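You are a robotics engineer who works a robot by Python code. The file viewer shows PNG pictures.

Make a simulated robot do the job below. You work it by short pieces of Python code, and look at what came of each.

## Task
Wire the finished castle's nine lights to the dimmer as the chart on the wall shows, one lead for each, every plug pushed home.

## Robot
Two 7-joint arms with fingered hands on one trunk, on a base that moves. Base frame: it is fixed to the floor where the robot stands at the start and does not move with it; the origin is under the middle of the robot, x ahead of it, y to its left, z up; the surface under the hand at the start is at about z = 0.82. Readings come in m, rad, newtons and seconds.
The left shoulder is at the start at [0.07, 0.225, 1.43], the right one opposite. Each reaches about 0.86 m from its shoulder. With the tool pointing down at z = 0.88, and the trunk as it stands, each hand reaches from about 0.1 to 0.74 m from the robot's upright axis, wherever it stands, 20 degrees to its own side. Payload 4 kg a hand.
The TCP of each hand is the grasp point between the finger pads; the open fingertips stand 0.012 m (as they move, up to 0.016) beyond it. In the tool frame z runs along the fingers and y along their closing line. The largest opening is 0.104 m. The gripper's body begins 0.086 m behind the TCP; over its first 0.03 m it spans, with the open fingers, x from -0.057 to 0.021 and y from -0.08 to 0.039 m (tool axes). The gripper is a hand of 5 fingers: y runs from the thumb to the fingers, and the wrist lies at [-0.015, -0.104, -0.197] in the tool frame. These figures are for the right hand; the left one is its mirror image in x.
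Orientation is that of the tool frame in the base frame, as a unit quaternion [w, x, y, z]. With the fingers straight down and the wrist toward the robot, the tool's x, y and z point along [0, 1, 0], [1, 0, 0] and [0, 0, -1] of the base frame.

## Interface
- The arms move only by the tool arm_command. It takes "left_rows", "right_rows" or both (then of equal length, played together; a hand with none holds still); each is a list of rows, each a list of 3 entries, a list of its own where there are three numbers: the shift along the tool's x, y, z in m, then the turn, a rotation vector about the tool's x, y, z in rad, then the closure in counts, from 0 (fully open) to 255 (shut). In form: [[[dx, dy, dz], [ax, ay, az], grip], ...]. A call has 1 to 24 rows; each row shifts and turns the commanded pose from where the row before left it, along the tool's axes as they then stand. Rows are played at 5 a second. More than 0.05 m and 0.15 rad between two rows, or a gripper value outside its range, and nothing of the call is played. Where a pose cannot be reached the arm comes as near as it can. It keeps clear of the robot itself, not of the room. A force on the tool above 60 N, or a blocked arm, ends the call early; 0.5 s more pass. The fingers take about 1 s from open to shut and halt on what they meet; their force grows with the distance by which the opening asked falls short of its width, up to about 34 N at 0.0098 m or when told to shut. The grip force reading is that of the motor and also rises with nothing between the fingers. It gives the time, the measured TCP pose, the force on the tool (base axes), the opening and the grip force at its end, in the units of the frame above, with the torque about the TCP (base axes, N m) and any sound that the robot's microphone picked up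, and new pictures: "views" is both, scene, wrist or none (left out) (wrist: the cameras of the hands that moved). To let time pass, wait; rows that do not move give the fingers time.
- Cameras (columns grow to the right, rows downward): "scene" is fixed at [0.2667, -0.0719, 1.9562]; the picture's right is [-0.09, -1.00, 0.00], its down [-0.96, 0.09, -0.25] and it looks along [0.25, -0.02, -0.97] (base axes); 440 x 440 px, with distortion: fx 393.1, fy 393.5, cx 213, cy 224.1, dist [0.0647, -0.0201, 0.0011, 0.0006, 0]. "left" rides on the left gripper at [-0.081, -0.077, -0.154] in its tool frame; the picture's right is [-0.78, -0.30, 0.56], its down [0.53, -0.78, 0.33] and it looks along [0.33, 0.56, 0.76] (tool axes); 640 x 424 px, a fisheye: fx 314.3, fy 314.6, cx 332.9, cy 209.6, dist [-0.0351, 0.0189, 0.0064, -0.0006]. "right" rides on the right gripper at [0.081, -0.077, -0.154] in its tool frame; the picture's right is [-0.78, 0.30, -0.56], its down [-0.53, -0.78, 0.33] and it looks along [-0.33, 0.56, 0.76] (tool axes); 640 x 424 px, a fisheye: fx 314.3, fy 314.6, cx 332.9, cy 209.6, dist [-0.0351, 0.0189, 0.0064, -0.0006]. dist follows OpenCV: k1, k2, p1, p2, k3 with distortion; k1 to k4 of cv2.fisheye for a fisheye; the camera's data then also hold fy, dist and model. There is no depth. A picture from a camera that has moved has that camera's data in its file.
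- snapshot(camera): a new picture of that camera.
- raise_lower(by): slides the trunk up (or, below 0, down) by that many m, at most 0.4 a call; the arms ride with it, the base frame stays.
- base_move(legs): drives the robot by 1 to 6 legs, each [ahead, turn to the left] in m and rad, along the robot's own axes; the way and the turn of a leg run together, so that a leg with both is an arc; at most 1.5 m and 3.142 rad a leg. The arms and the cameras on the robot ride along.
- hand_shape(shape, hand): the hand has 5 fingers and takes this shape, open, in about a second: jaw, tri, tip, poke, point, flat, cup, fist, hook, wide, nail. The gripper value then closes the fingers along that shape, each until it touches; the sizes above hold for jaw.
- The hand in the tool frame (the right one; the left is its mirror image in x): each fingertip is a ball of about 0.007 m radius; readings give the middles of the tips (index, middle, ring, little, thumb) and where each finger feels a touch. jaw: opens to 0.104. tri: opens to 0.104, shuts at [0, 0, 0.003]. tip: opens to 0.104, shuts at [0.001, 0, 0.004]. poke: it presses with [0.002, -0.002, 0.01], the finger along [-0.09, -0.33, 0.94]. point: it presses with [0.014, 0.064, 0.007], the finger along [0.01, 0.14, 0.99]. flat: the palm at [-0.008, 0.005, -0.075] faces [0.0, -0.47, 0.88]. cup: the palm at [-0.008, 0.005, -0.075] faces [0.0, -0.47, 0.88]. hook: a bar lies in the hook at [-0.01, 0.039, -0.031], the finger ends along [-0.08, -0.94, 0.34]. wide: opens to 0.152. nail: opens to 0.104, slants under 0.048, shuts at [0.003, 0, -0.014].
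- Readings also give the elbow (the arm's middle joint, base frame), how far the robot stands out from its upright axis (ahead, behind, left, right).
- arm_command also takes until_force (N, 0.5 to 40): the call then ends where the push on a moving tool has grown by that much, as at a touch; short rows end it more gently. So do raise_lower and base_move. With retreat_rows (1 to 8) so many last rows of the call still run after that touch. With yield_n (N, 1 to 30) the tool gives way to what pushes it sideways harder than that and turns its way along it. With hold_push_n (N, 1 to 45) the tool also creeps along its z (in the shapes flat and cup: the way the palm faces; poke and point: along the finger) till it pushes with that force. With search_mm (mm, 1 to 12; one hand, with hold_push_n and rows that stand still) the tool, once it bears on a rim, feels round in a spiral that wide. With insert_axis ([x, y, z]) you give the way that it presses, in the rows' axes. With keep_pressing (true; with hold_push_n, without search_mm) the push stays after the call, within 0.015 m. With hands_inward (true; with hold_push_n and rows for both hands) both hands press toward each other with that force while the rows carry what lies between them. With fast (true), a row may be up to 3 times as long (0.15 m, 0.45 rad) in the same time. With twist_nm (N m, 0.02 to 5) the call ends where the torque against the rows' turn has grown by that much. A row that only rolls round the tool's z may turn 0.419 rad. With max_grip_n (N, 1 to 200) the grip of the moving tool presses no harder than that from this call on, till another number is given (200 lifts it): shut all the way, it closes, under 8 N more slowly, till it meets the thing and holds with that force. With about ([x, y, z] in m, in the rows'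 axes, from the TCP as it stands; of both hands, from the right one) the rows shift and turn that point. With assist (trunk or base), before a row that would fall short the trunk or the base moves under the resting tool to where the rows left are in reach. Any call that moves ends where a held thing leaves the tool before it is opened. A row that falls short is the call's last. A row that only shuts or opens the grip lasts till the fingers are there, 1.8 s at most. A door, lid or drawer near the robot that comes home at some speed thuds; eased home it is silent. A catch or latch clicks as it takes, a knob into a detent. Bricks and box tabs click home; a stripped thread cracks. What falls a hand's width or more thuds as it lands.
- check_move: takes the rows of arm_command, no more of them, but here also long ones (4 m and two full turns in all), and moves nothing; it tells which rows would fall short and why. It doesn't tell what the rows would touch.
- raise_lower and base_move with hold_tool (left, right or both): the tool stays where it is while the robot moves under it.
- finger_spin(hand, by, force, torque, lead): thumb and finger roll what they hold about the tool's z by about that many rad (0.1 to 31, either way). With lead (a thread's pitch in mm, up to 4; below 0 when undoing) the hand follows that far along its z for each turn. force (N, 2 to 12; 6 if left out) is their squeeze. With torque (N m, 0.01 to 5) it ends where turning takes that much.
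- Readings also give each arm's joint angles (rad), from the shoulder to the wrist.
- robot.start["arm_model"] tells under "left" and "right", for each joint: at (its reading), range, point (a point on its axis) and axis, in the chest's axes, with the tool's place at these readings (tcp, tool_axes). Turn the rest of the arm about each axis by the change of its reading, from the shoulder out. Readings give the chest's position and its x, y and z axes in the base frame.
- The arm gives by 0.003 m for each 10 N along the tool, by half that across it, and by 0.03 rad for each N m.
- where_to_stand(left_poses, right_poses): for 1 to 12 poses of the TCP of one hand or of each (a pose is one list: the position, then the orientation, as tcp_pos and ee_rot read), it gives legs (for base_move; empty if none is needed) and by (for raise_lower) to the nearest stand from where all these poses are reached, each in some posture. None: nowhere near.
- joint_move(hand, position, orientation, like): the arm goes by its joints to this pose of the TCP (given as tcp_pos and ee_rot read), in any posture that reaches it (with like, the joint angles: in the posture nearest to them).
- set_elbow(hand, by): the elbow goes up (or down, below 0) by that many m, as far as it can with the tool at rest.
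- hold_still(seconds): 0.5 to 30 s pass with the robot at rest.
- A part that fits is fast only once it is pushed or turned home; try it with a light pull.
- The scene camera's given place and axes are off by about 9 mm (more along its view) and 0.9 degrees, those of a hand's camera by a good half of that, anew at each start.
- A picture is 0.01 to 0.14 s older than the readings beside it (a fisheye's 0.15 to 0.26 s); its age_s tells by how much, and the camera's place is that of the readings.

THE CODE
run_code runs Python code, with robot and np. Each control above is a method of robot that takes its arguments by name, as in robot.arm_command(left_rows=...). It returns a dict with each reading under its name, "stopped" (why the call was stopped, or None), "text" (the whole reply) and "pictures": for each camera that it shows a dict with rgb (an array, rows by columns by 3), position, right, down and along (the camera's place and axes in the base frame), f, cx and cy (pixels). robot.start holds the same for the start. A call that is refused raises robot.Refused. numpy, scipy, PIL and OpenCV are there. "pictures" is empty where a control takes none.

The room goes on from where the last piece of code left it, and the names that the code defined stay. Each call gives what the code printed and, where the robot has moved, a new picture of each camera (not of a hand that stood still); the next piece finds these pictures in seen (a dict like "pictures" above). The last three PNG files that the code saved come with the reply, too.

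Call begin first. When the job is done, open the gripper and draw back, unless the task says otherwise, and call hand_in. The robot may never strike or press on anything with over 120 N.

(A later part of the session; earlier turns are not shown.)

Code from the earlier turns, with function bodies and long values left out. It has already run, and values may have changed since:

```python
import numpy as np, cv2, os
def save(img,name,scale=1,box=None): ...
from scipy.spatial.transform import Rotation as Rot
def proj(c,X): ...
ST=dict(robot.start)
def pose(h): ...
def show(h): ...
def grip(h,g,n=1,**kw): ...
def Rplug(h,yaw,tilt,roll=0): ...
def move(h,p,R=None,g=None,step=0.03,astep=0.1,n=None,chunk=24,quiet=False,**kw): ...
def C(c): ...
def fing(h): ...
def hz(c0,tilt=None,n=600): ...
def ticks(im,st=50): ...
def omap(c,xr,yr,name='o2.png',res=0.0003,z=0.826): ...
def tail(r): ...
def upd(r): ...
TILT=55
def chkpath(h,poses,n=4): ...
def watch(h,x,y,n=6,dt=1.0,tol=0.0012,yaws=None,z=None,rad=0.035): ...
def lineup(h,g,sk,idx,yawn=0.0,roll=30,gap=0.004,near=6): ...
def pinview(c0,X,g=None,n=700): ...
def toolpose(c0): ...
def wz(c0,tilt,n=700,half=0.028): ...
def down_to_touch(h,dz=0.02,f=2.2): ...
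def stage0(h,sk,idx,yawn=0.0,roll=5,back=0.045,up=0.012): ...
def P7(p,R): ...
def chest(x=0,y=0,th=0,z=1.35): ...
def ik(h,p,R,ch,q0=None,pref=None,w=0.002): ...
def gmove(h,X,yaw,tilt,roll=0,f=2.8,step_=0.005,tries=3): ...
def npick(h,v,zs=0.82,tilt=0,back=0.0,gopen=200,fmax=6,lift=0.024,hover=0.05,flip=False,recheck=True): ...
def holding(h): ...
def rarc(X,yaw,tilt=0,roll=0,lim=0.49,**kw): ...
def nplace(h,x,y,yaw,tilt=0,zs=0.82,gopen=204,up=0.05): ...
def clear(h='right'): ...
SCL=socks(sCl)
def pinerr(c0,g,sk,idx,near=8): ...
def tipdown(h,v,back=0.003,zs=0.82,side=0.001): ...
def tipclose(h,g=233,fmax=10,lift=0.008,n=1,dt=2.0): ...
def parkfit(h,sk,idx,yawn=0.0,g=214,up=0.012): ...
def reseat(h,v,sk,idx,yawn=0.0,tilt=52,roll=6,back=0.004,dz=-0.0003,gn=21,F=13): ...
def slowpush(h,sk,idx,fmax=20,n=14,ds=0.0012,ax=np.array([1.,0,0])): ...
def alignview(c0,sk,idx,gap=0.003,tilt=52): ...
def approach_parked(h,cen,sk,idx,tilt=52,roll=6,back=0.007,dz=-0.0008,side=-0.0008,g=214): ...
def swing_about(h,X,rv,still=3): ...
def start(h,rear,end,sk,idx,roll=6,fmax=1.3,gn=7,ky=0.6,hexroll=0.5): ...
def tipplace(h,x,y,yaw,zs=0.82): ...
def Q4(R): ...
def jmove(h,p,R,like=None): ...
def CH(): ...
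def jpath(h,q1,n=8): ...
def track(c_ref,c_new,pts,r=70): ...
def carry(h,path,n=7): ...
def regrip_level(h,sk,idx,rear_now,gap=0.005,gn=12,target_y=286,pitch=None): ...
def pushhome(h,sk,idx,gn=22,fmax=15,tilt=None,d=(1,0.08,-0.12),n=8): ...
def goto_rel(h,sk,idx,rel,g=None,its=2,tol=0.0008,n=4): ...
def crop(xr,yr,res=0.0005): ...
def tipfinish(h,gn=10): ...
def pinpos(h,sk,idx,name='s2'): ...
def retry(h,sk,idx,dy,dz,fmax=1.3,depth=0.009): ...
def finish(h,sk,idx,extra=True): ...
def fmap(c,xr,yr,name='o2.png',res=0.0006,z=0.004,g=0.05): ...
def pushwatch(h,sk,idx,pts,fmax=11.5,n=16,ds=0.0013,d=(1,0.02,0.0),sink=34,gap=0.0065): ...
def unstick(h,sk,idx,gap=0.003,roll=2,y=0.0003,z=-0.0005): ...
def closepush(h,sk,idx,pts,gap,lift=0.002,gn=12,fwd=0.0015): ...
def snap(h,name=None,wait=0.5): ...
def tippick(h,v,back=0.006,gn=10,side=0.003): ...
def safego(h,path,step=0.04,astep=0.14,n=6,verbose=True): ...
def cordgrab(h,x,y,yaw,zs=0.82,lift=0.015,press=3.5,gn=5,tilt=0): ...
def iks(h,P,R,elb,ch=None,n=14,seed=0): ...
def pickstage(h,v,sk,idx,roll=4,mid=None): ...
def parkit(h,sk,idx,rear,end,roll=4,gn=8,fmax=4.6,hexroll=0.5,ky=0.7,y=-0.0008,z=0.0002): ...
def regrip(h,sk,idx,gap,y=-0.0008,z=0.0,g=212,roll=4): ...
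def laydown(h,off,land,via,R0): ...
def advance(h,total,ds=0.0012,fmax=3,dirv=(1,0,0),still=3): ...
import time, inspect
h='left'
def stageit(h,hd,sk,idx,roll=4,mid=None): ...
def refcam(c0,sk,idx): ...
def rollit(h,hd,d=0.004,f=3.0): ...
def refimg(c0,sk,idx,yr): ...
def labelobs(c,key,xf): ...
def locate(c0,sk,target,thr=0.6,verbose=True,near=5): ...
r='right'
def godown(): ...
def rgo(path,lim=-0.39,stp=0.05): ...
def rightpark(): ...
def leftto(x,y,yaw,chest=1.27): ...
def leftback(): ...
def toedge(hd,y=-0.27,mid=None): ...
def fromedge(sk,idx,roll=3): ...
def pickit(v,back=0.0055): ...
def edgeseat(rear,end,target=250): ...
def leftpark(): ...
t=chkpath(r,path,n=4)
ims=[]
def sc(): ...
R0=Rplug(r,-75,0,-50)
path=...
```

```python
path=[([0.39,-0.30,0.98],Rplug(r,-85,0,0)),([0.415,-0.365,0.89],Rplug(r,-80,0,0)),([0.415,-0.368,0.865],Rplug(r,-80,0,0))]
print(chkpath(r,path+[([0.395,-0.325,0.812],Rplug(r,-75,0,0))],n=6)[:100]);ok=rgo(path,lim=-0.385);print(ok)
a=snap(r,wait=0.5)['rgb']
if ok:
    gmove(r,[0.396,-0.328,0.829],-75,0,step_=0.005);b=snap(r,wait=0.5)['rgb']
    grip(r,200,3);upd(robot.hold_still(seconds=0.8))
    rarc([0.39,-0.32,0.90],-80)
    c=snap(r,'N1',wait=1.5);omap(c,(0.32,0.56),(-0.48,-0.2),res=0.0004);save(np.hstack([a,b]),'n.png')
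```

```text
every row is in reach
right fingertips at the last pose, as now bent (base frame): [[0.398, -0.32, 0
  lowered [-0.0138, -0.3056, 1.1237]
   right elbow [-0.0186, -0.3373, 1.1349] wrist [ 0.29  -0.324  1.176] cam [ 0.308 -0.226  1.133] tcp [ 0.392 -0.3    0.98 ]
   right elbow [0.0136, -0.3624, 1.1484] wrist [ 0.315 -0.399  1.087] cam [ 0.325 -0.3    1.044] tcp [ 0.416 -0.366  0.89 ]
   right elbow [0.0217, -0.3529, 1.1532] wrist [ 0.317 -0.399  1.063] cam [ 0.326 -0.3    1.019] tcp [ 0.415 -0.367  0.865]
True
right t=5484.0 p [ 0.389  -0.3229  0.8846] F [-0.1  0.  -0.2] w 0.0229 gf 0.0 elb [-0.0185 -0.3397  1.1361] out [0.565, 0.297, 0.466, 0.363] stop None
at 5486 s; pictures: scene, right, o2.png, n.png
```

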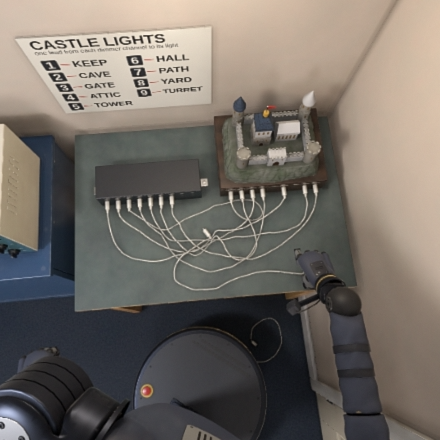

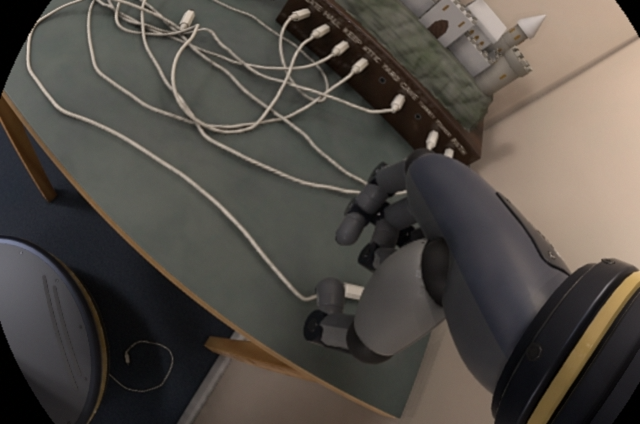

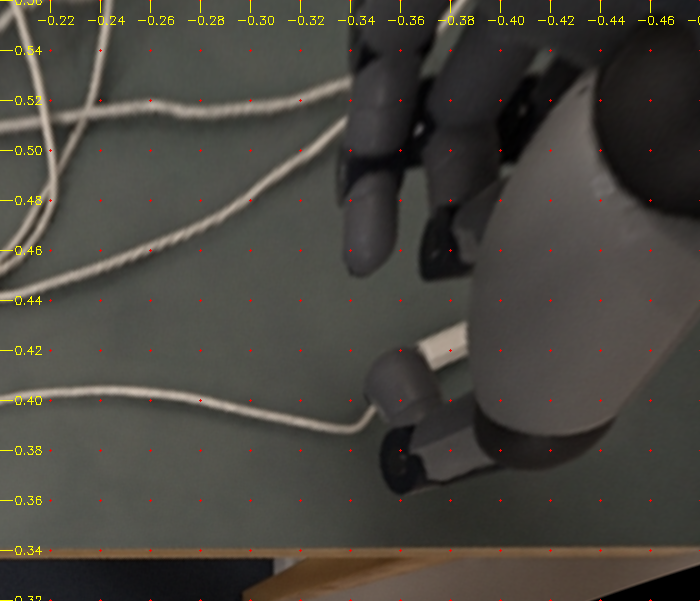

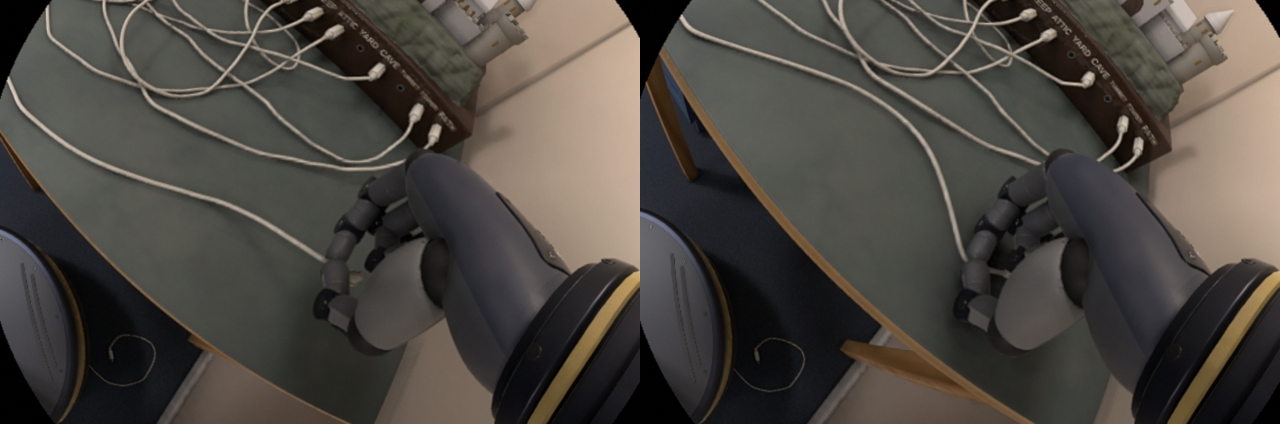

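```python
print(rgo([([0.36,-0.31,0.95],Rplug(r,-90,0,0)),([0.26,-0.30,0.97],Rplug(r,-100,0,0)),([0.20,-0.32,0.94],Rplug(r,-105,0,0))]))
upd(robot.raise_lower(by=1.432-ST['chest position'][2]))
def leftto(x,y,yaw,chest=1.25):
    if not leftback(): return False
    ok=safego(h,[([0.44,-0.12,0.98],Rplug(h,25,25,0))],verbose=False)
    d=ST['chest position'][2]-chest
    ok=ok and safego(h,[([0.45,-0.22,0.93+d],Rplug(h,-5,TILT,0))],verbose=False)
    if not ok: return False
    upd(robot.raise_lower(by=-d));clear(h);a=np.radians(yaw)
    return safego(h,[([0.45,-0.3,0.91],Rplug(h,yaw/2,TILT,0)),([x-0.012*np.cos(a),y-0.012*np.sin(a),0.88],Rplug(h,yaw,TILT,0))])
ok=leftto(0.423,-0.381,-60);print(ok,ST['left_shape'],ST[h+'_joint angles'])
if ok:
    c,d,ok=watch(h,0.423,-0.381);omap(c,(0.32,0.56),(-0.48,-0.2),res=0.0004)
```

```text
right elbow [-0.0516, -0.3225, 1.1268] wrist [ 0.257 -0.325  1.146] cam [ 0.285 -0.229  1.102] tcp [ 0.361 -0.312  0.948]
   right elbow [-0.1561, -0.295, 1.1305] wrist [ 0.152 -0.295  1.166] cam [ 0.195 -0.205  1.122] tcp [ 0.259 -0.3    0.97 ]
   right elbow [-0.2164, -0.2846, 1.147] wrist [ 0.096 -0.307  1.136] cam [ 0.147 -0.221  1.093] tcp [ 0.2   -0.32   0.939]
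True
   left elbow [0.1095, 0.2961, 1.1487] wrist [0.338 0.088 1.158] cam [ 0.313 -0.009  1.115] tcp [0.42  0.023 0.961]
   left elbow [0.283, 0.1849, 0.9384] wrist [ 0.304 -0.103  1.054] cam [ 0.282 -0.13   0.951] tcp [ 0.448 -0.221  0.93 ]
   left elbow [0.3656, 0.1764, 0.9778] wrist [ 0.37  -0.133  1.035] cam [ 0.34  -0.145  0.932] tcp [ 0.449 -0.299  0.909]
   left elbow [0.46, 0.1145, 1.0699] wrist [ 0.431 -0.185  1.006] cam [ 0.397 -0.182  0.903] tcp [ 0.417 -0.37   0.882]
True tip [0.909, 0.483, -1.433, 1.583, 1.176, -0.311, -1.381]
  t 5516 match 0.85 0.4255 -0.3950 -72
  t 5518 match 0.85 0.4255 -0.3945 -72
at 5519 s; pictures: scene, right, left, o2.png
```

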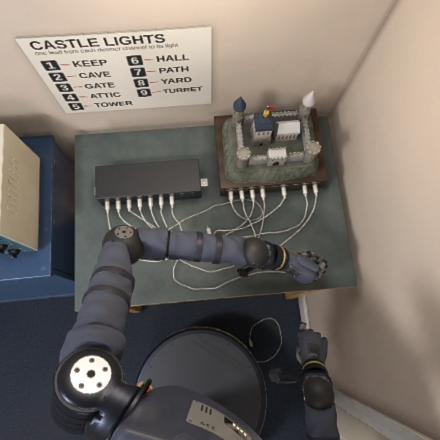

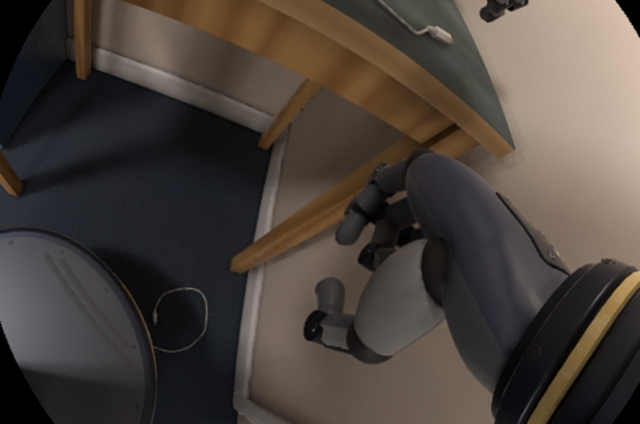

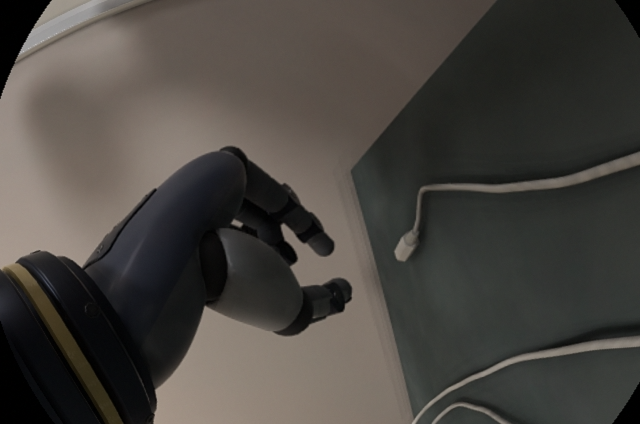

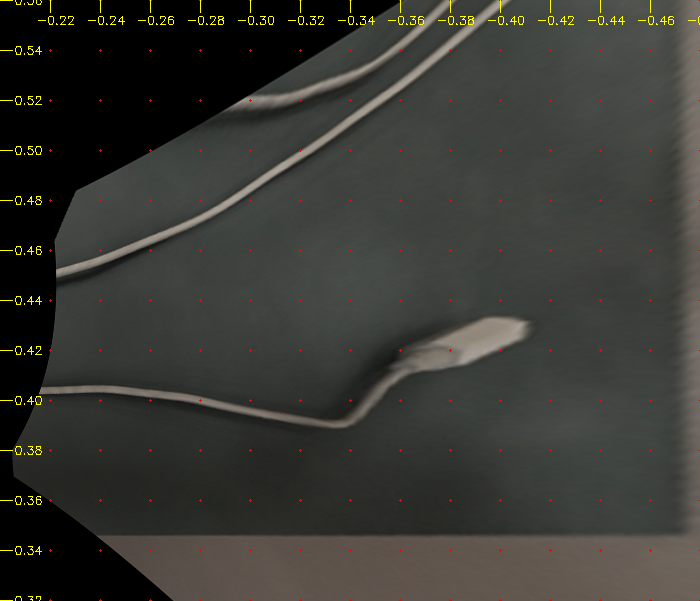

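```python
ok=pickit(np.array([0.423,-0.385,0.8265,np.radians(-70),0,0]),back=0.0055);print(ok)
if ok: grip(h,255,2);save(ticks(hz(snap(h,'held',wait=0.5))[0]),'z.png')
```

```text
plug [ 0.4219 -0.3818  0.8265] [-67.4   0.   28.6] n [26] med 0.78
  p [ 0.4212 -0.3725  0.8308] F [-0.04, 0.21, 0.35] T [0.02, 0.02, 0.0] w 0.02 gf 0.0 
  p [ 0.4216 -0.3738  0.8303] F [-0.05, 0.06, 0.1] T [0.02, 0.01, -0.01] w 0.02 gf 0.0 
  p [ 0.4209 -0.3742  0.8297] F [0.08, 0.04, 1.19] T [0.0, 0.01, 0.02] w 0.0203 gf 0.0 
  p [ 0.4209 -0.374   0.8294] F [0.14, 0.36, 2.88] T [0.0, -0.03, -0.04] w 0.0199 gf 0.0 
  tips [ 0.4068 -0.3834  0.8268] [ 0.4388 -0.3704  0.8285] [[-0.0031, 0.0185, 0.0129], None, None, None, [-0.0029, -0.0215, 0.0118]]
True [ 0.4219 -0.3818  0.8265 -1.1767  0.      0.5   ]
  p [ 0.4205 -0.3742  0.8295] F [-0.02, 0.23, 3.03] T [-0.02, 0.03, -0.03] w 0.0149 gf 10.0 
  p [ 0.42   -0.3733  0.8389] F [0.27, -0.08, 0.14] T [-0.01, 0.0, 0.02] w 0.0128 gf 3.3 
  w 0.0128 gf 3.3 idx [-0.0008, 0.0104, 0.0033] th [-0.0002, -0.0116, 0.0019] touch [[-0.0018, 0.0058, 0.0023], None, None, None, [-0.0011, -0.0053, 0.0024]] F [0.27, -0.08, 0.14]
True
at 5538 s; pictures: scene, left, f.png, n.png, z.png
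```

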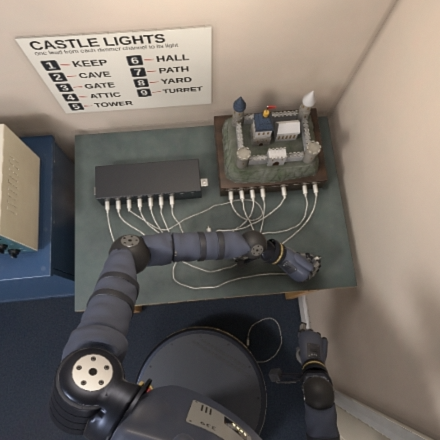

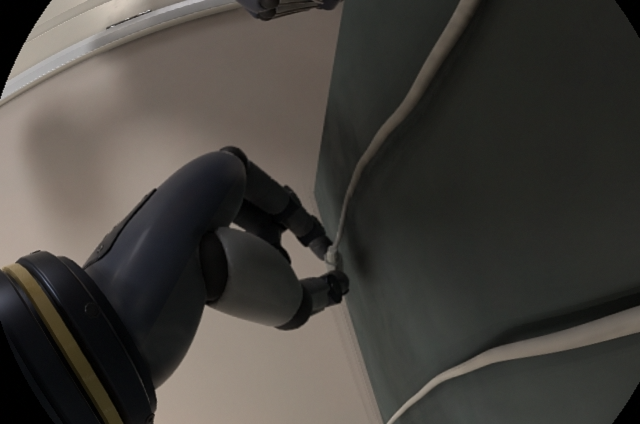

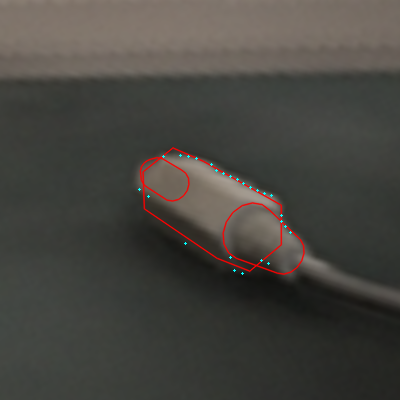

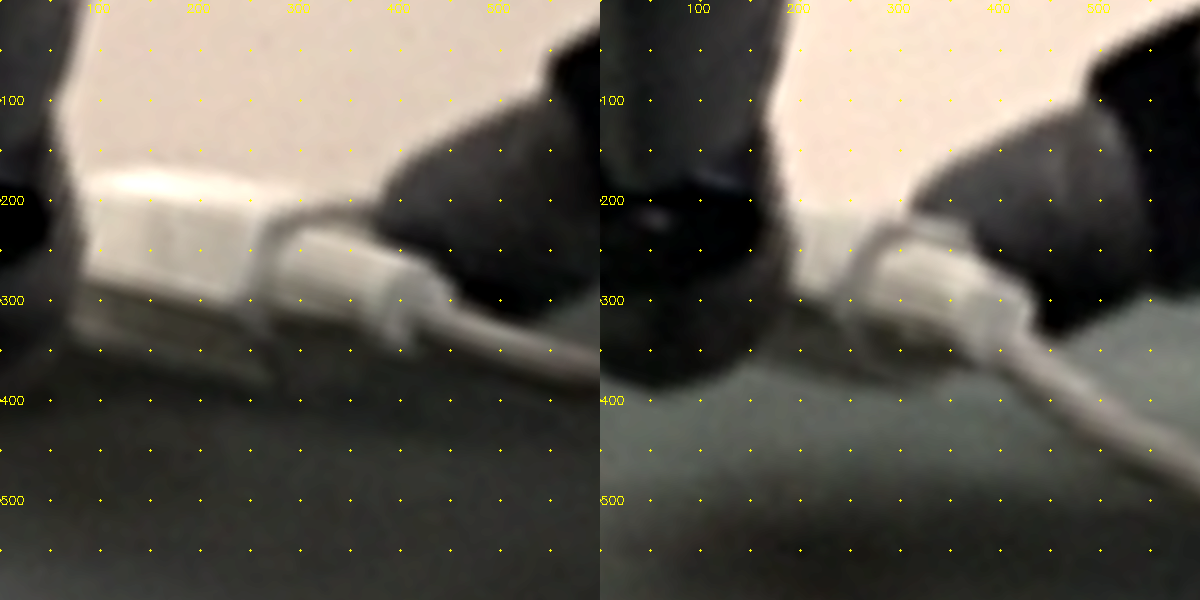

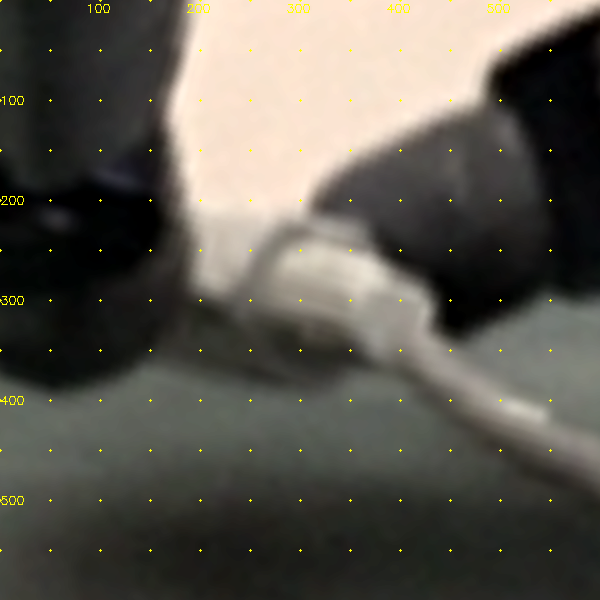

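```python
p=pose(h)[0]
ok=carry(h,[(p+[0,-0.005,0.008],Rplug(h,-68,TILT,2)),([0.3472,-0.385,0.842],Rplug(h,-80,TILT,7.3))]);clear(h)
c=snap(h,wait=0);omap(c,(0.30,0.40),(-0.44,-0.29),res=0.00025,z=0.82);show(h);print(ST[h+'_joint angles'])
```

```text
w 0.0105 gf 4.6 idx [-0.0011, 0.0121, 0.0037] th [0.0006, -0.0114, 0.0026] touch [[-0.0012, 0.0078, 0.0047], None, None, None, [-0.0011, -0.0049, 0.0042]] F [0.19, 0.31, 0.04]
[0.941, 0.358, -1.538, 1.457, 1.665, -0.424, -2.075]
   left elbow [0.4526, 0.0807, 1.0649] wrist [ 0.406 -0.22   0.979] cam [ 0.389 -0.203  0.873] tcp [ 0.347 -0.386  0.841]
left t=5544.0 p [ 0.3474 -0.3855  0.8413] F [-0.2  0.8  0.3] w 0.0105 gf 4.6 elb [0.4526 0.0807 1.0649] out [0.527, 0.27, 0.388, 0.431] stop None
[0.941, 0.358, -1.538, 1.457, 1.665, -0.424, -2.075]
at 5545 s; pictures: scene, left, z.png, o2.png
```

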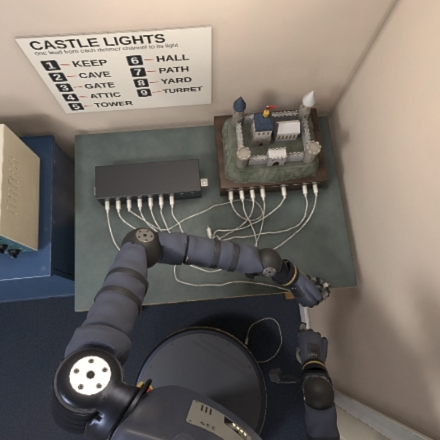

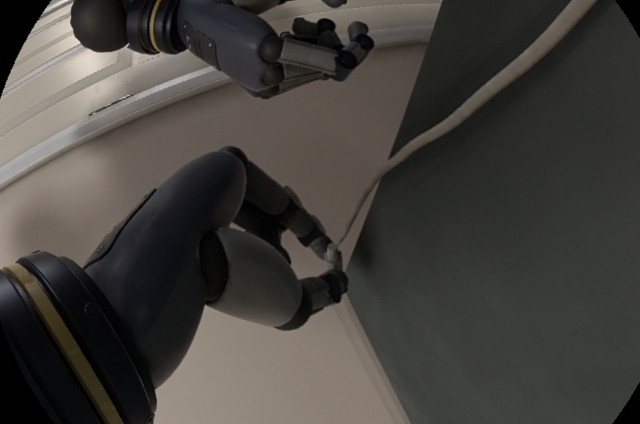

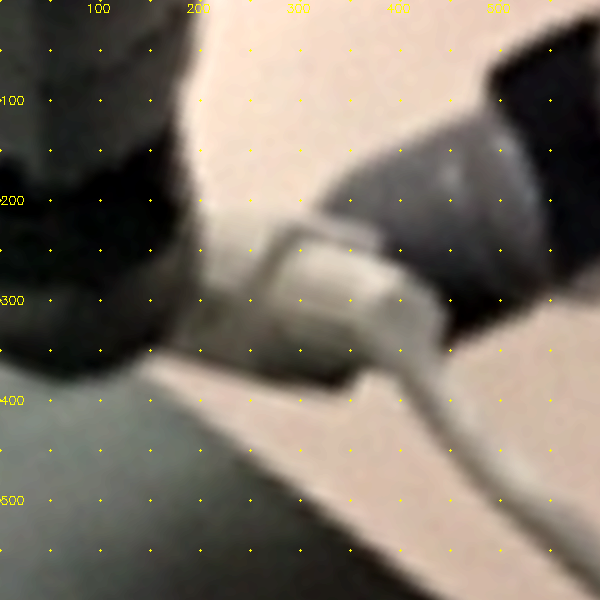

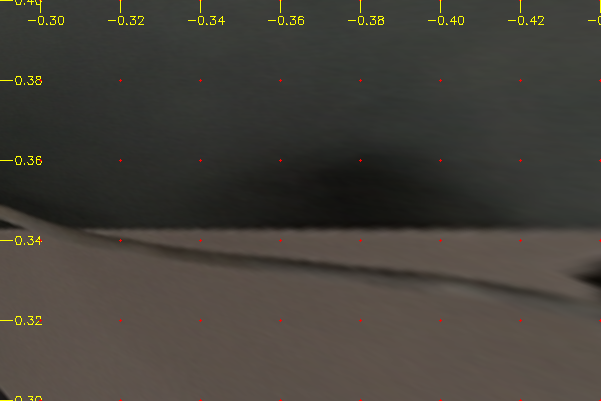

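```python
ok=edgeseat((322,305),(405,322),target=252);print(ok)
if ok:
    path=[([0.44,-0.35,0.88],Rplug(h,-45,TILT,5)),([0.52,-0.30,0.888],Rplug(h,-10,TILT,3)),(SCL[4]+[-0.058,0,0.010],Rplug(h,0,TILT,3))]
    print(carry(h,path));clear(h)
```

```text
p [ 0.3489 -0.3848  0.8343] F [0.48, -0.04, 0.26] T [0.02, 0.02, -0.01] w 0.0094 gf 4.5 
  p [ 0.348  -0.3854  0.8329] F [0.0, -0.4, -0.28] T [-0.01, 0.0, 0.0] w 0.0103 gf 4.6 
  p [ 0.3473 -0.3856  0.832 ] F [-0.01, -0.27, -0.24] T [0.02, -0.01, -0.02] w 0.0115 gf 4.7 
  p [ 0.3484 -0.3854  0.8302] F [-0.24, 0.02, -0.31] T [0.0, -0.01, 0.01] w 0.0115 gf 4.3 
  p [ 0.3485 -0.3854  0.8302] F [0.1, -0.13, -0.01] T [0.0, -0.02, -0.01] w 0.0115 gf 4.7 
  p [ 0.3473 -0.3858  0.8295] F [0.19, 0.16, 1.12] T [-0.02, 0.01, -0.03] w 0.0118 gf 4.3 
  tips [ 0.3376 -0.3896  0.8257] [ 0.3592 -0.3849  0.8301] [[-0.0022, 0.006, 0.0043], None, None, None, [-0.0009, -0.0058, 0.003]]
  track [(-13, -8, 0.94), (-20, -12, 0.95)]
  rear [309 297]
  p [ 0.3474 -0.3853  0.8291] F [0.12, -0.03, 2.55] T [0.0, 0.0, -0.03] w 0.0072 gf 2.0 
  track [(-8, -3, 0.99), (-7, -6, 0.98)]
  rear [301 294]
  p [ 0.3489 -0.3857  0.8298] F [0.04, 0.88, 3.46] T [-0.03, 0.01, 0.02] w 0.0073 gf 1.6 
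  track [(0, -12, 0.99), (1, -13, 0.98)]
  rear [301 282]
  w 0.0073 gf 1.6 idx [-0.0013, 0.011, 0.0036] th [0.001, -0.0135, 0.0031] touch [[-0.0029, 0.0076, 0.0053], None, None, None, [0.0011, -0.0063, 0.0033]] F [0.04, 0.88, 3.46]
  p [ 0.3606 -0.3857  0.8381] F None T [0.01, 0.02, 0.02] w 0.0088 gf 3.4 
  w 0.0075 gf 4.7 idx [-0.0012, 0.011, 0.004] th [0.0003, -0.0112, 0.0031] touch [[-0.0014, 0.0067, 0.0034], None, None, None, [-0.0008, -0.0045, 0.0033]] F [0.15, 0.05, -0.02]
True
  w 0.0072 gf 5.4 idx [-0.0012, 0.011, 0.004] th [0.0002, -0.011, 0.0027] touch [[-0.0008, 0.0065, 0.0036], None, None, None, [-0.0009, -0.005, 0.0043]] F [0.04, 0.19, 0.03]
[0.442, 0.26, -0.737, 1.588, -0.204, -0.904, -0.415]
True
   left elbow [0.3502, 0.1145, 0.9671] wrist [ 0.432 -0.183  1.003] cam [ 0.412 -0.205  0.899] tcp [ 0.585 -0.281  0.873]
at 5576 s; pictures: scene, left, n.png, z.png
```

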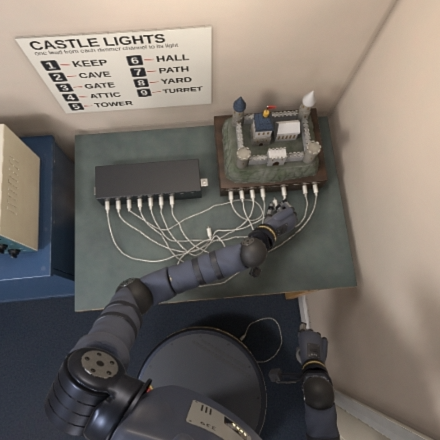

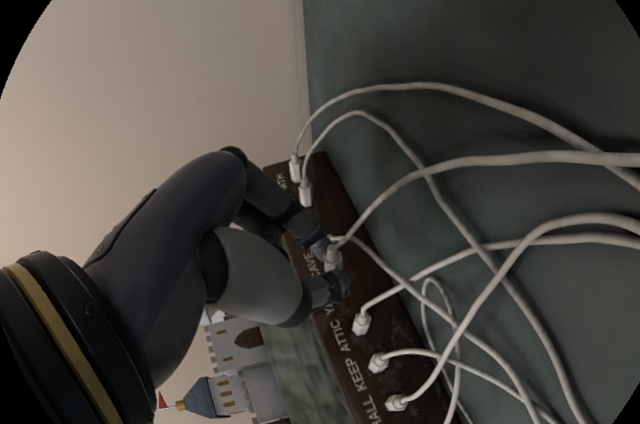

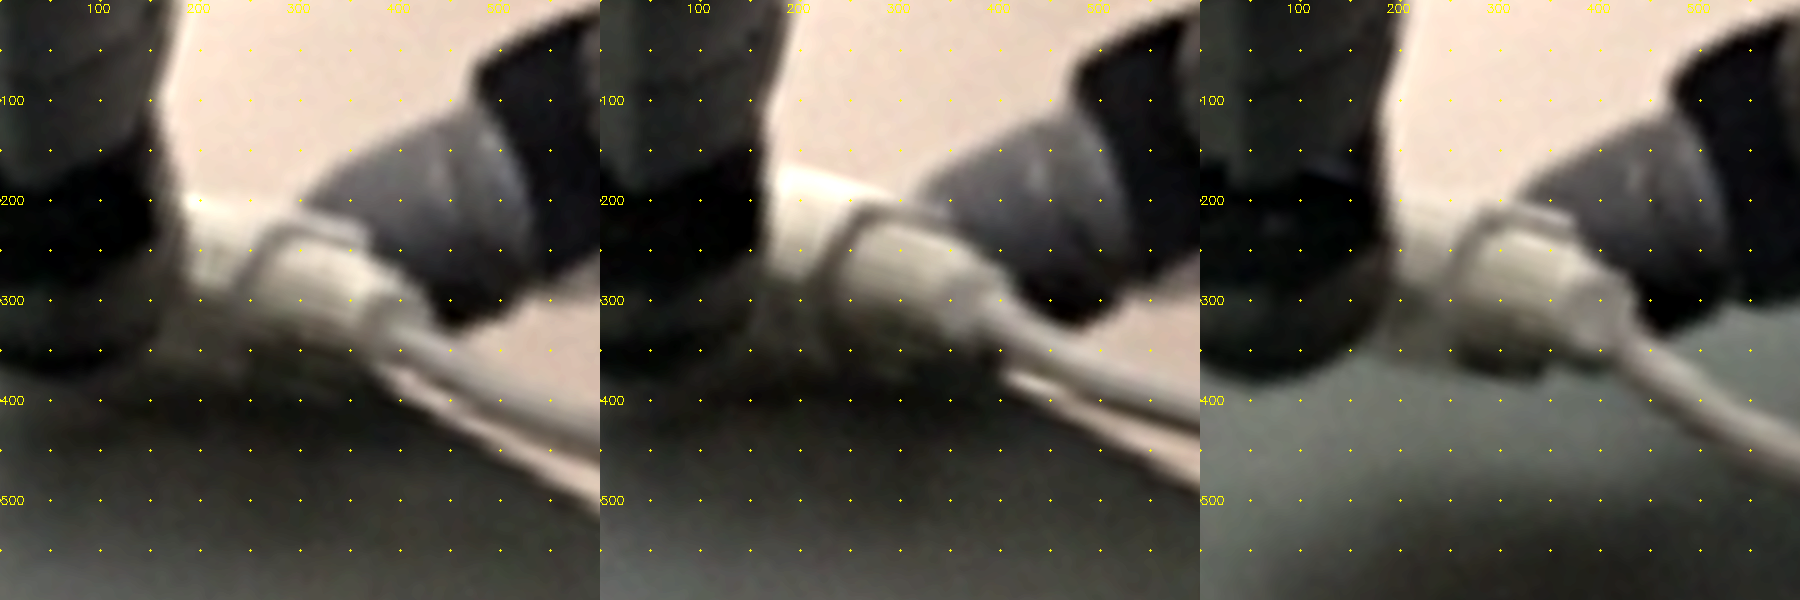

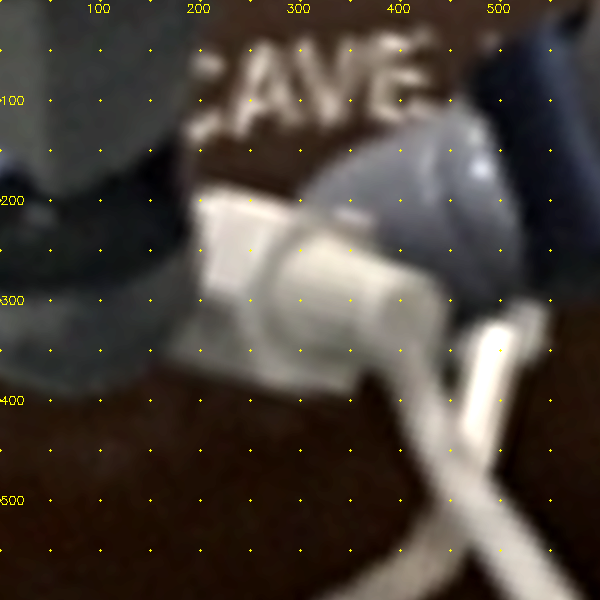

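```python
src=inspect.getsource(edgeseat).replace("ST[h+'_mean force'][2]>2.6","ST[h+'_mean force'][2]>4.2");exec(src)
path=[([0.52,-0.30,0.885],Rplug(h,-10,TILT,3)),([0.42,-0.36,0.87],Rplug(h,-50,TILT,5)),([0.3455,-0.385,0.842],Rplug(h,-80,TILT,7.5))]
ok=carry(h,path);clear(h)
c=snap(h,wait=0);omap(c,(0.30,0.40),(-0.44,-0.29),res=0.00025,z=0.82)
if ok: ok=edgeseat((320,297),(405,318),target=252);print(ok)
```

```text
w 0.0066 gf 5.1 idx [-0.0008, 0.011, 0.0039] th [0.0002, -0.011, 0.0027] touch [[-0.0008, 0.0066, 0.0042], None, None, None, [-0.0009, -0.0051, 0.0044]] F [0.0, -0.3, -0.12]
[1.047, 0.353, -1.698, 1.464, 1.81, -0.307, -2.114]
   left elbow [0.4623, 0.0643, 1.0885] wrist [ 0.404 -0.219  0.98 ] cam [ 0.388 -0.202  0.874] tcp [ 0.346 -0.385  0.843]
  p [ 0.3456 -0.3855  0.8322] F [-0.15, 0.08, 0.0] T [0.04, -0.02, 0.01] w 0.0066 gf 4.5 
  p [ 0.3476 -0.3855  0.8303] F [0.22, -0.4, 0.28] T [-0.02, 0.0, 0.0] w 0.0066 gf 4.8 
  p [ 0.3477 -0.3855  0.8303] F [0.03, 0.65, 0.1] T [0.0, -0.01, 0.01] w 0.0065 gf 5.3 
  p [ 0.3459 -0.3839  0.8297] F [0.26, 0.13, 0.61] T [0.01, 0.01, 0.03] w 0.0065 gf 4.8 
  p [ 0.3458 -0.3841  0.8292] F [-0.07, -0.04, 2.18] T [0.04, 0.0, 0.04] w 0.0074 gf 10.2 
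  tips [ 0.3372 -0.3884  0.8257] [ 0.3571 -0.3844  0.8293] [[-0.0009, 0.0063, 0.0039], None, None, None, [-0.0006, -0.0051, 0.0033]]
  track [(-8, -13, 0.96), (-11, -14, 0.97)]
  rear [312 284]
  p [ 0.3454 -0.3864  0.8276] F [0.29, -0.27, 1.63] T [-0.04, 0.02, 0.01] w 0.0078 gf 0.7 
  track [(-2, -14, 0.98), (-3, -16, 0.98)]
  rear [310 270]
  p [ 0.3461 -0.3853  0.8273] F [-0.02, -0.09, 1.88] T [0.0, 0.0, 0.0] w 0.0088 gf 1.5 
  track [(1, -20, 0.96), (6, -16, 0.93)]
  rear [311 250]
  w 0.0088 gf 1.5 idx [-0.0005, 0.011, 0.0047] th [-0.0003, -0.0125, 0.0033] touch [[-0.0006, 0.0064, 0.0041], None, None, None, [0.0002, -0.006, 0.0043]] F [-0.02, -0.09, 1.88]
  p [ 0.3581 -0.3858  0.8376] F None T [-0.04, 0.01, -0.02] w 0.0064 gf 3.1 
  w 0.0066 gf 4.6 idx [-0.0007, 0.011, 0.0045] th [-0.0002, -0.0116, 0.0024] touch [[-0.0003, 0.0075, 0.004], None, None, None, [0.0, -0.005, 0.0031]] F [-0.16, 0.39, 0.17]
True
at 5606 s; pictures: scene, left, z.png, o2.png, n.png
```

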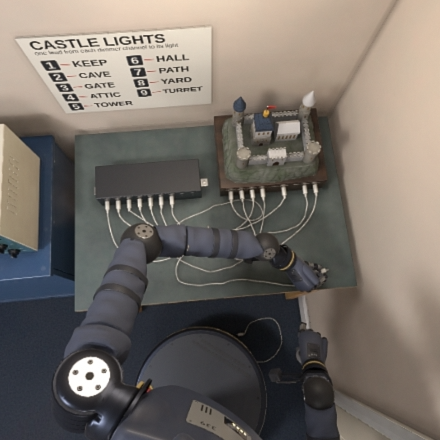

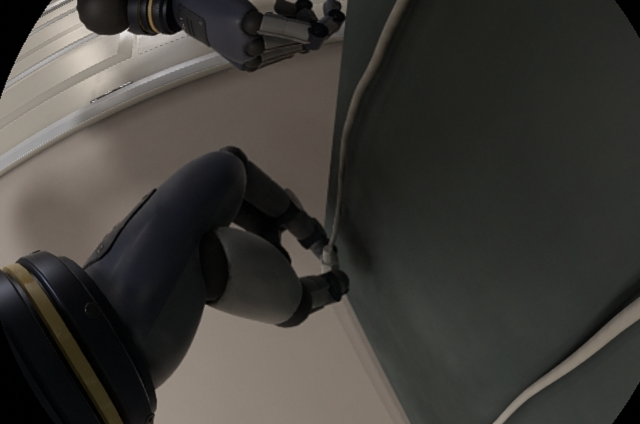

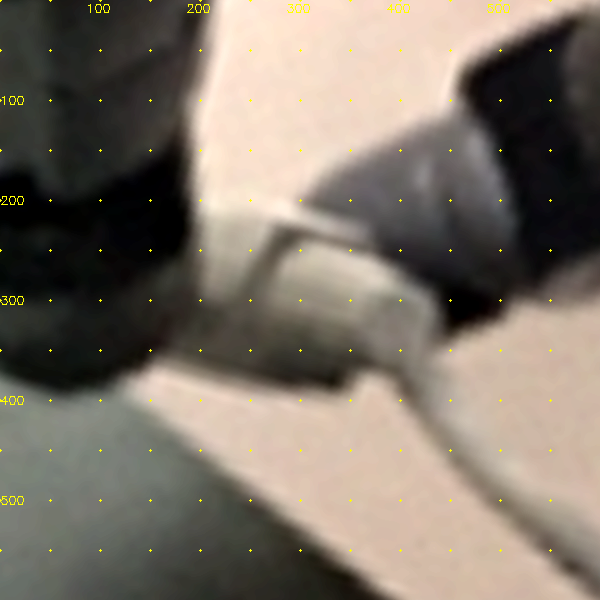

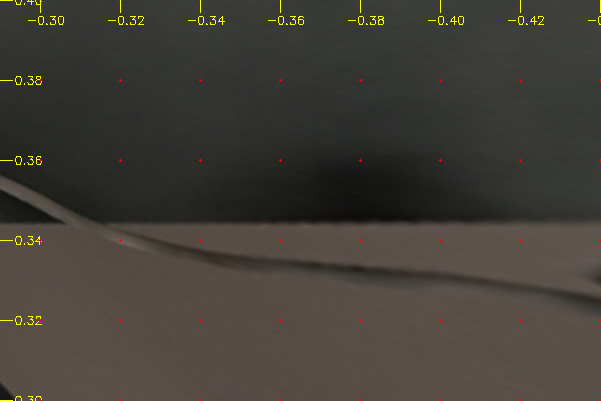

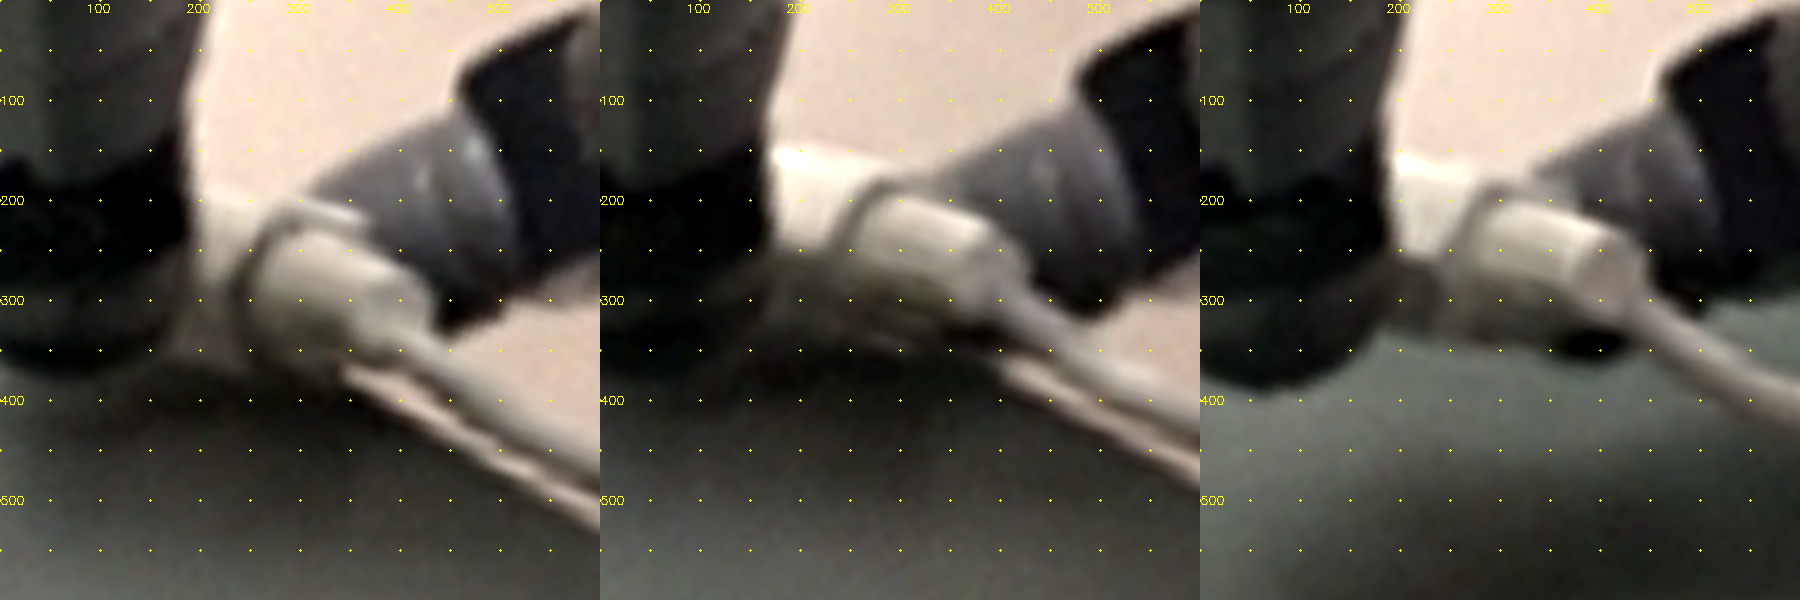

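```python
path=[([0.44,-0.35,0.88],Rplug(h,-45,TILT,5)),([0.52,-0.30,0.888],Rplug(h,-10,TILT,3)),(SCL[4]+[-0.058,0,0.010],Rplug(h,0,TILT,3))]
print(carry(h,path));clear(h)
```

```text
!! left hand out of reach, approached as far as the arm can: row 3 (row 3: joint 3, 5 at its end (1 is at the shoulder); short by 0.007 m and 0.052 rad)
left t=5611.6 p [ 0.4741 -0.3284  0.8811] F [-0.4  0.3 -0.7] w 0.0069 gf 4.8 elb [ 0.4757 -0.0128  1.2707] out [0.593, 0.27, 0.329, 0.432] stop None
  w 0.0083 gf 5.0 idx [-0.0004, 0.0096, 0.0037] th [-0.0002, -0.0116, 0.0024] touch [[0.0004, 0.0073, 0.0035], None, None, None, [0.0001, -0.0053, 0.0034]] F [-0.4, -0.29, 0.17]
[1.679, 0.148, -2.559, 1.74, 2.854, 0.791, -1.904]
True
   left elbow [0.4757, -0.0128, 1.2707] wrist [ 0.393 -0.167  1.012] cam [ 0.366 -0.175  0.907] tcp [ 0.474 -0.329  0.881]
at 5613 s; pictures: scene, left, z.png
```

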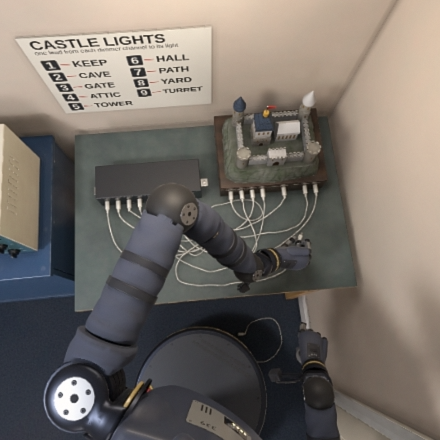

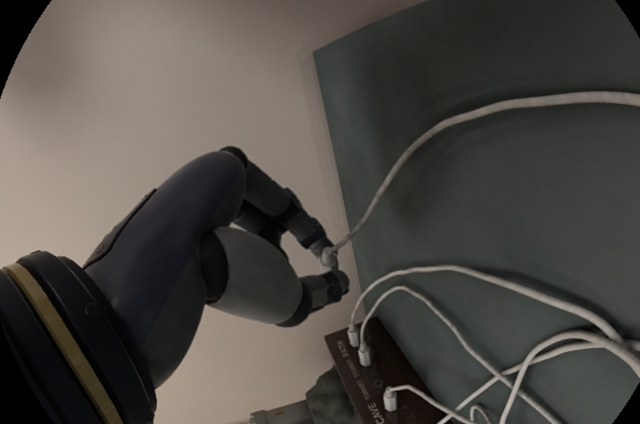

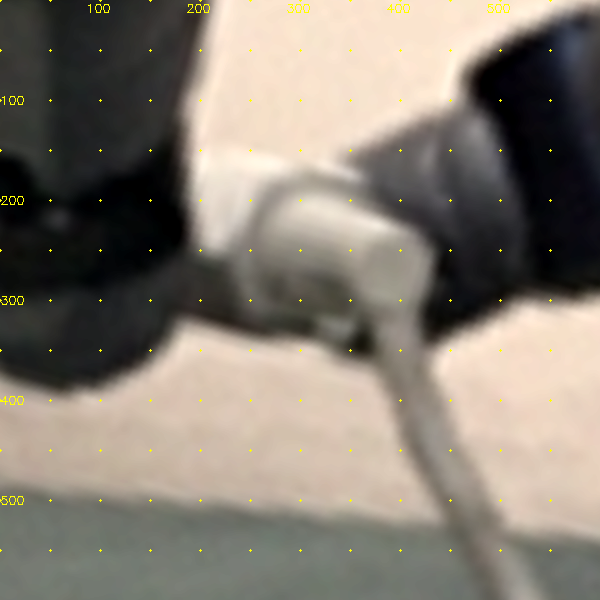

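```python
def J(): print('  ',ST[h+'_joint angles'],np.round(ST['left_elbow'],3))
for p,R in [([0.44,-0.35,0.88],Rplug(h,-45,TILT,5)),([0.40,-0.38,0.87],Rplug(h,-78,TILT,7))]:
    move(h,p,R,step=0.015,astep=0.09,quiet=True);J()
for i in range(4):
    upd(robot.set_elbow(hand=h,by=-0.06));J()
    if ST[h+'_joint angles'][5]<-0.55 or ST['left_elbow'][2]<1.02: break
print(holding(h))
```

```text
[1.614, 0.216, -2.447, 1.707, 2.683, 0.579, -2.032] [0.485 0.007 1.253]
   [1.094, 0.421, -1.642, 1.435, 2.012, -0.391, -2.278] [0.473 0.081 1.11 ]
   [0.878, 0.403, -1.316, 1.435, 1.676, -0.593, -2.155] [0.448 0.093 1.056]
True
at 5620 s; pictures: scene, left
```

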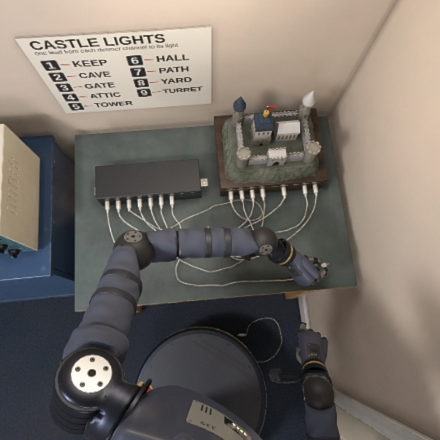

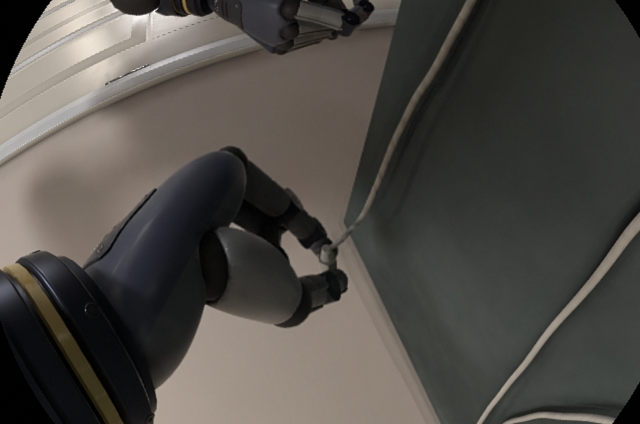

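```python
def lowcarry(path):
    for p,R in path:
        p0,R0=pose(h);rv=Rot.from_matrix(R0.T@R).as_rotvec();n=max(1,int(np.ceil(np.linalg.norm(rv)/0.3)))
        for i in range(1,n+1):
            q=ST[h+'_joint angles']
            if q[5]>-0.62 and q[4]>0.8 and ST['left_elbow'][2]>1.0: upd(robot.set_elbow(hand=h,by=-0.05))
            move(h,p0+(np.array(p)-p0)*i/n,R0@Rot.from_rotvec(rv*i/n).as_matrix(),step=0.018,astep=0.1,quiet=True);J()
            if ST['stopped'] or ST['short'] or ST[h+'_joint angles'][5]>0.1: return False
    c=snap(h,'held');fing(h);save(ticks(hz(c)[0]),'z.png');return holding(h)
print(lowcarry(path));clear(h)
```

```text
[0.572, 0.358, -0.948, 1.597, 1.044, -0.684, -1.712] [0.391 0.123 0.996]
   [0.426, 0.291, -0.815, 1.714, 0.546, -0.757, -1.286] [0.351 0.129 0.965]
   [0.344, 0.234, -0.71, 1.742, 0.311, -0.801, -1.124] [0.325 0.126 0.953]
   [0.302, 0.202, -0.674, 1.761, 0.061, -0.843, -0.909] [0.311 0.125 0.945]
   [0.325, 0.182, -0.674, 1.735, -0.133, -0.918, -0.679] [0.309 0.116 0.951]
   [0.412, 0.229, -0.684, 1.587, -0.209, -0.892, -0.471] [0.34  0.113 0.96 ]
  w 0.0088 gf 5.0 idx [-0.0014, 0.0103, 0.0027] th [-0.0011, -0.011, 0.0026] touch [[-0.0005, 0.0072, 0.0033], None, None, None, [-0.0006, -0.0055, 0.0024]] F [0.09, -0.02, 0.03]
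True
   left elbow [0.34, 0.1133, 0.9603] wrist [ 0.432 -0.182  1.002] cam [ 0.412 -0.203  0.897] tcp [ 0.584 -0.28   0.871]
at 5634 s; pictures: scene, left, z.png
```

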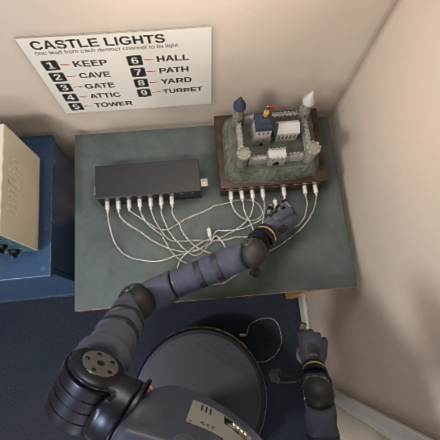

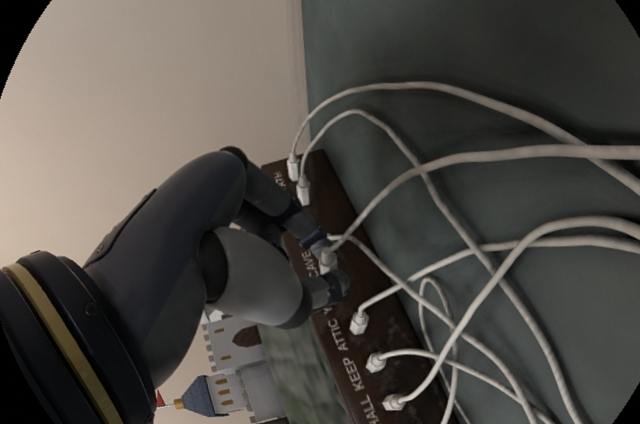

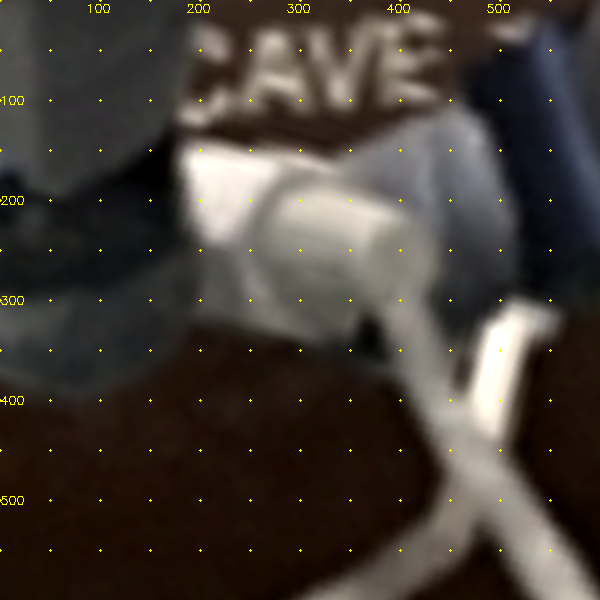

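```python
rear,end=(316,245),(402,256)
res=start(h,rear,end,SCL,4,roll=3,gn=11,hexroll=0.1,ky=0.7);q,c=pinpos(h,SCL,4);print(res,(q*1000).round(1));fing(h)
save(alignview(c,SCL,4,0.0065,TILT),'n.png');locate(c,SCL,4,near=8)
```

```text
track [(-3, -1, 0.99), (-2, -1, 0.99)]
centre [6.4 0.4 0.1] yaw,pitch [ 2.5 -2. ] pin [27.7  1.3 -0.6] axis above tips 2.5, centre ahead of tips 4.5
  track [(13, 1, 0.96), (16, -1, 0.94)]
centre [ 6.2 -0.2 -0.1] yaw,pitch [ 3.3 -2.6] pin [27.5  1.  -1.1] axis above tips 2.6, centre ahead of tips 4.3
  err mm [ 2.9  0.6 -0.5]
  p [ 0.6118 -0.2814  0.8605] F [0.04, 0.11, 0.25] T [0.02, -0.03, -0.01] w 0.0102 gf 5.5 
  p [ 0.6136 -0.2803  0.8604] F [-0.01, 0.04, 0.18] T [0.03, 0.03, 0.02] w 0.0102 gf 5.1 
  p [ 0.6148 -0.2822  0.8605] F [-0.19, 0.02, 0.04] T [0.0, 0.02, -0.02] w 0.0102 gf 5.4 
  p [ 0.615  -0.2816  0.8618] F [-1.12, 0.39, -0.34] T [-0.02, 0.01, 0.0] w 0.0102 gf 4.7 
  p [ 0.6175 -0.2815  0.8622] F [-2.09, 0.21, -0.37] T [0.01, 0.01, -0.01] w 0.0082 gf 5.1 
force pin past first touch (mm) [ 4.8 -0.4  0.1]
  ideal rear,end [[281.0, 258.0], [363.0, 272.0]] TCP-socket [-22.7  -1.6   0.4]
force [ 4.9 -1.3  0.1]
  w 0.0082 gf 5.1 idx [-0.0012, 0.0108, 0.004] th [-0.0024, -0.0105, 0.0027] touch [[-0.0004, 0.0071, 0.0032], None, None, None, [-0.0012, -0.0054, 0.002]] F [-2.09, 0.21, -0.37]
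  ideal rear,end [[310.0, 262.0], [396.0, 276.0]] TCP-socket [-22.6  -1.5   0.4]
  marks [('L3', 0.9), ('L4', 0.91), ('L6', 0.83), ('L9', 0.8)] shift [ 0.7024 -0.1041  0.5849] res 0.4
at 5650 s; pictures: scene, left, f.png, z.png, n.png
```

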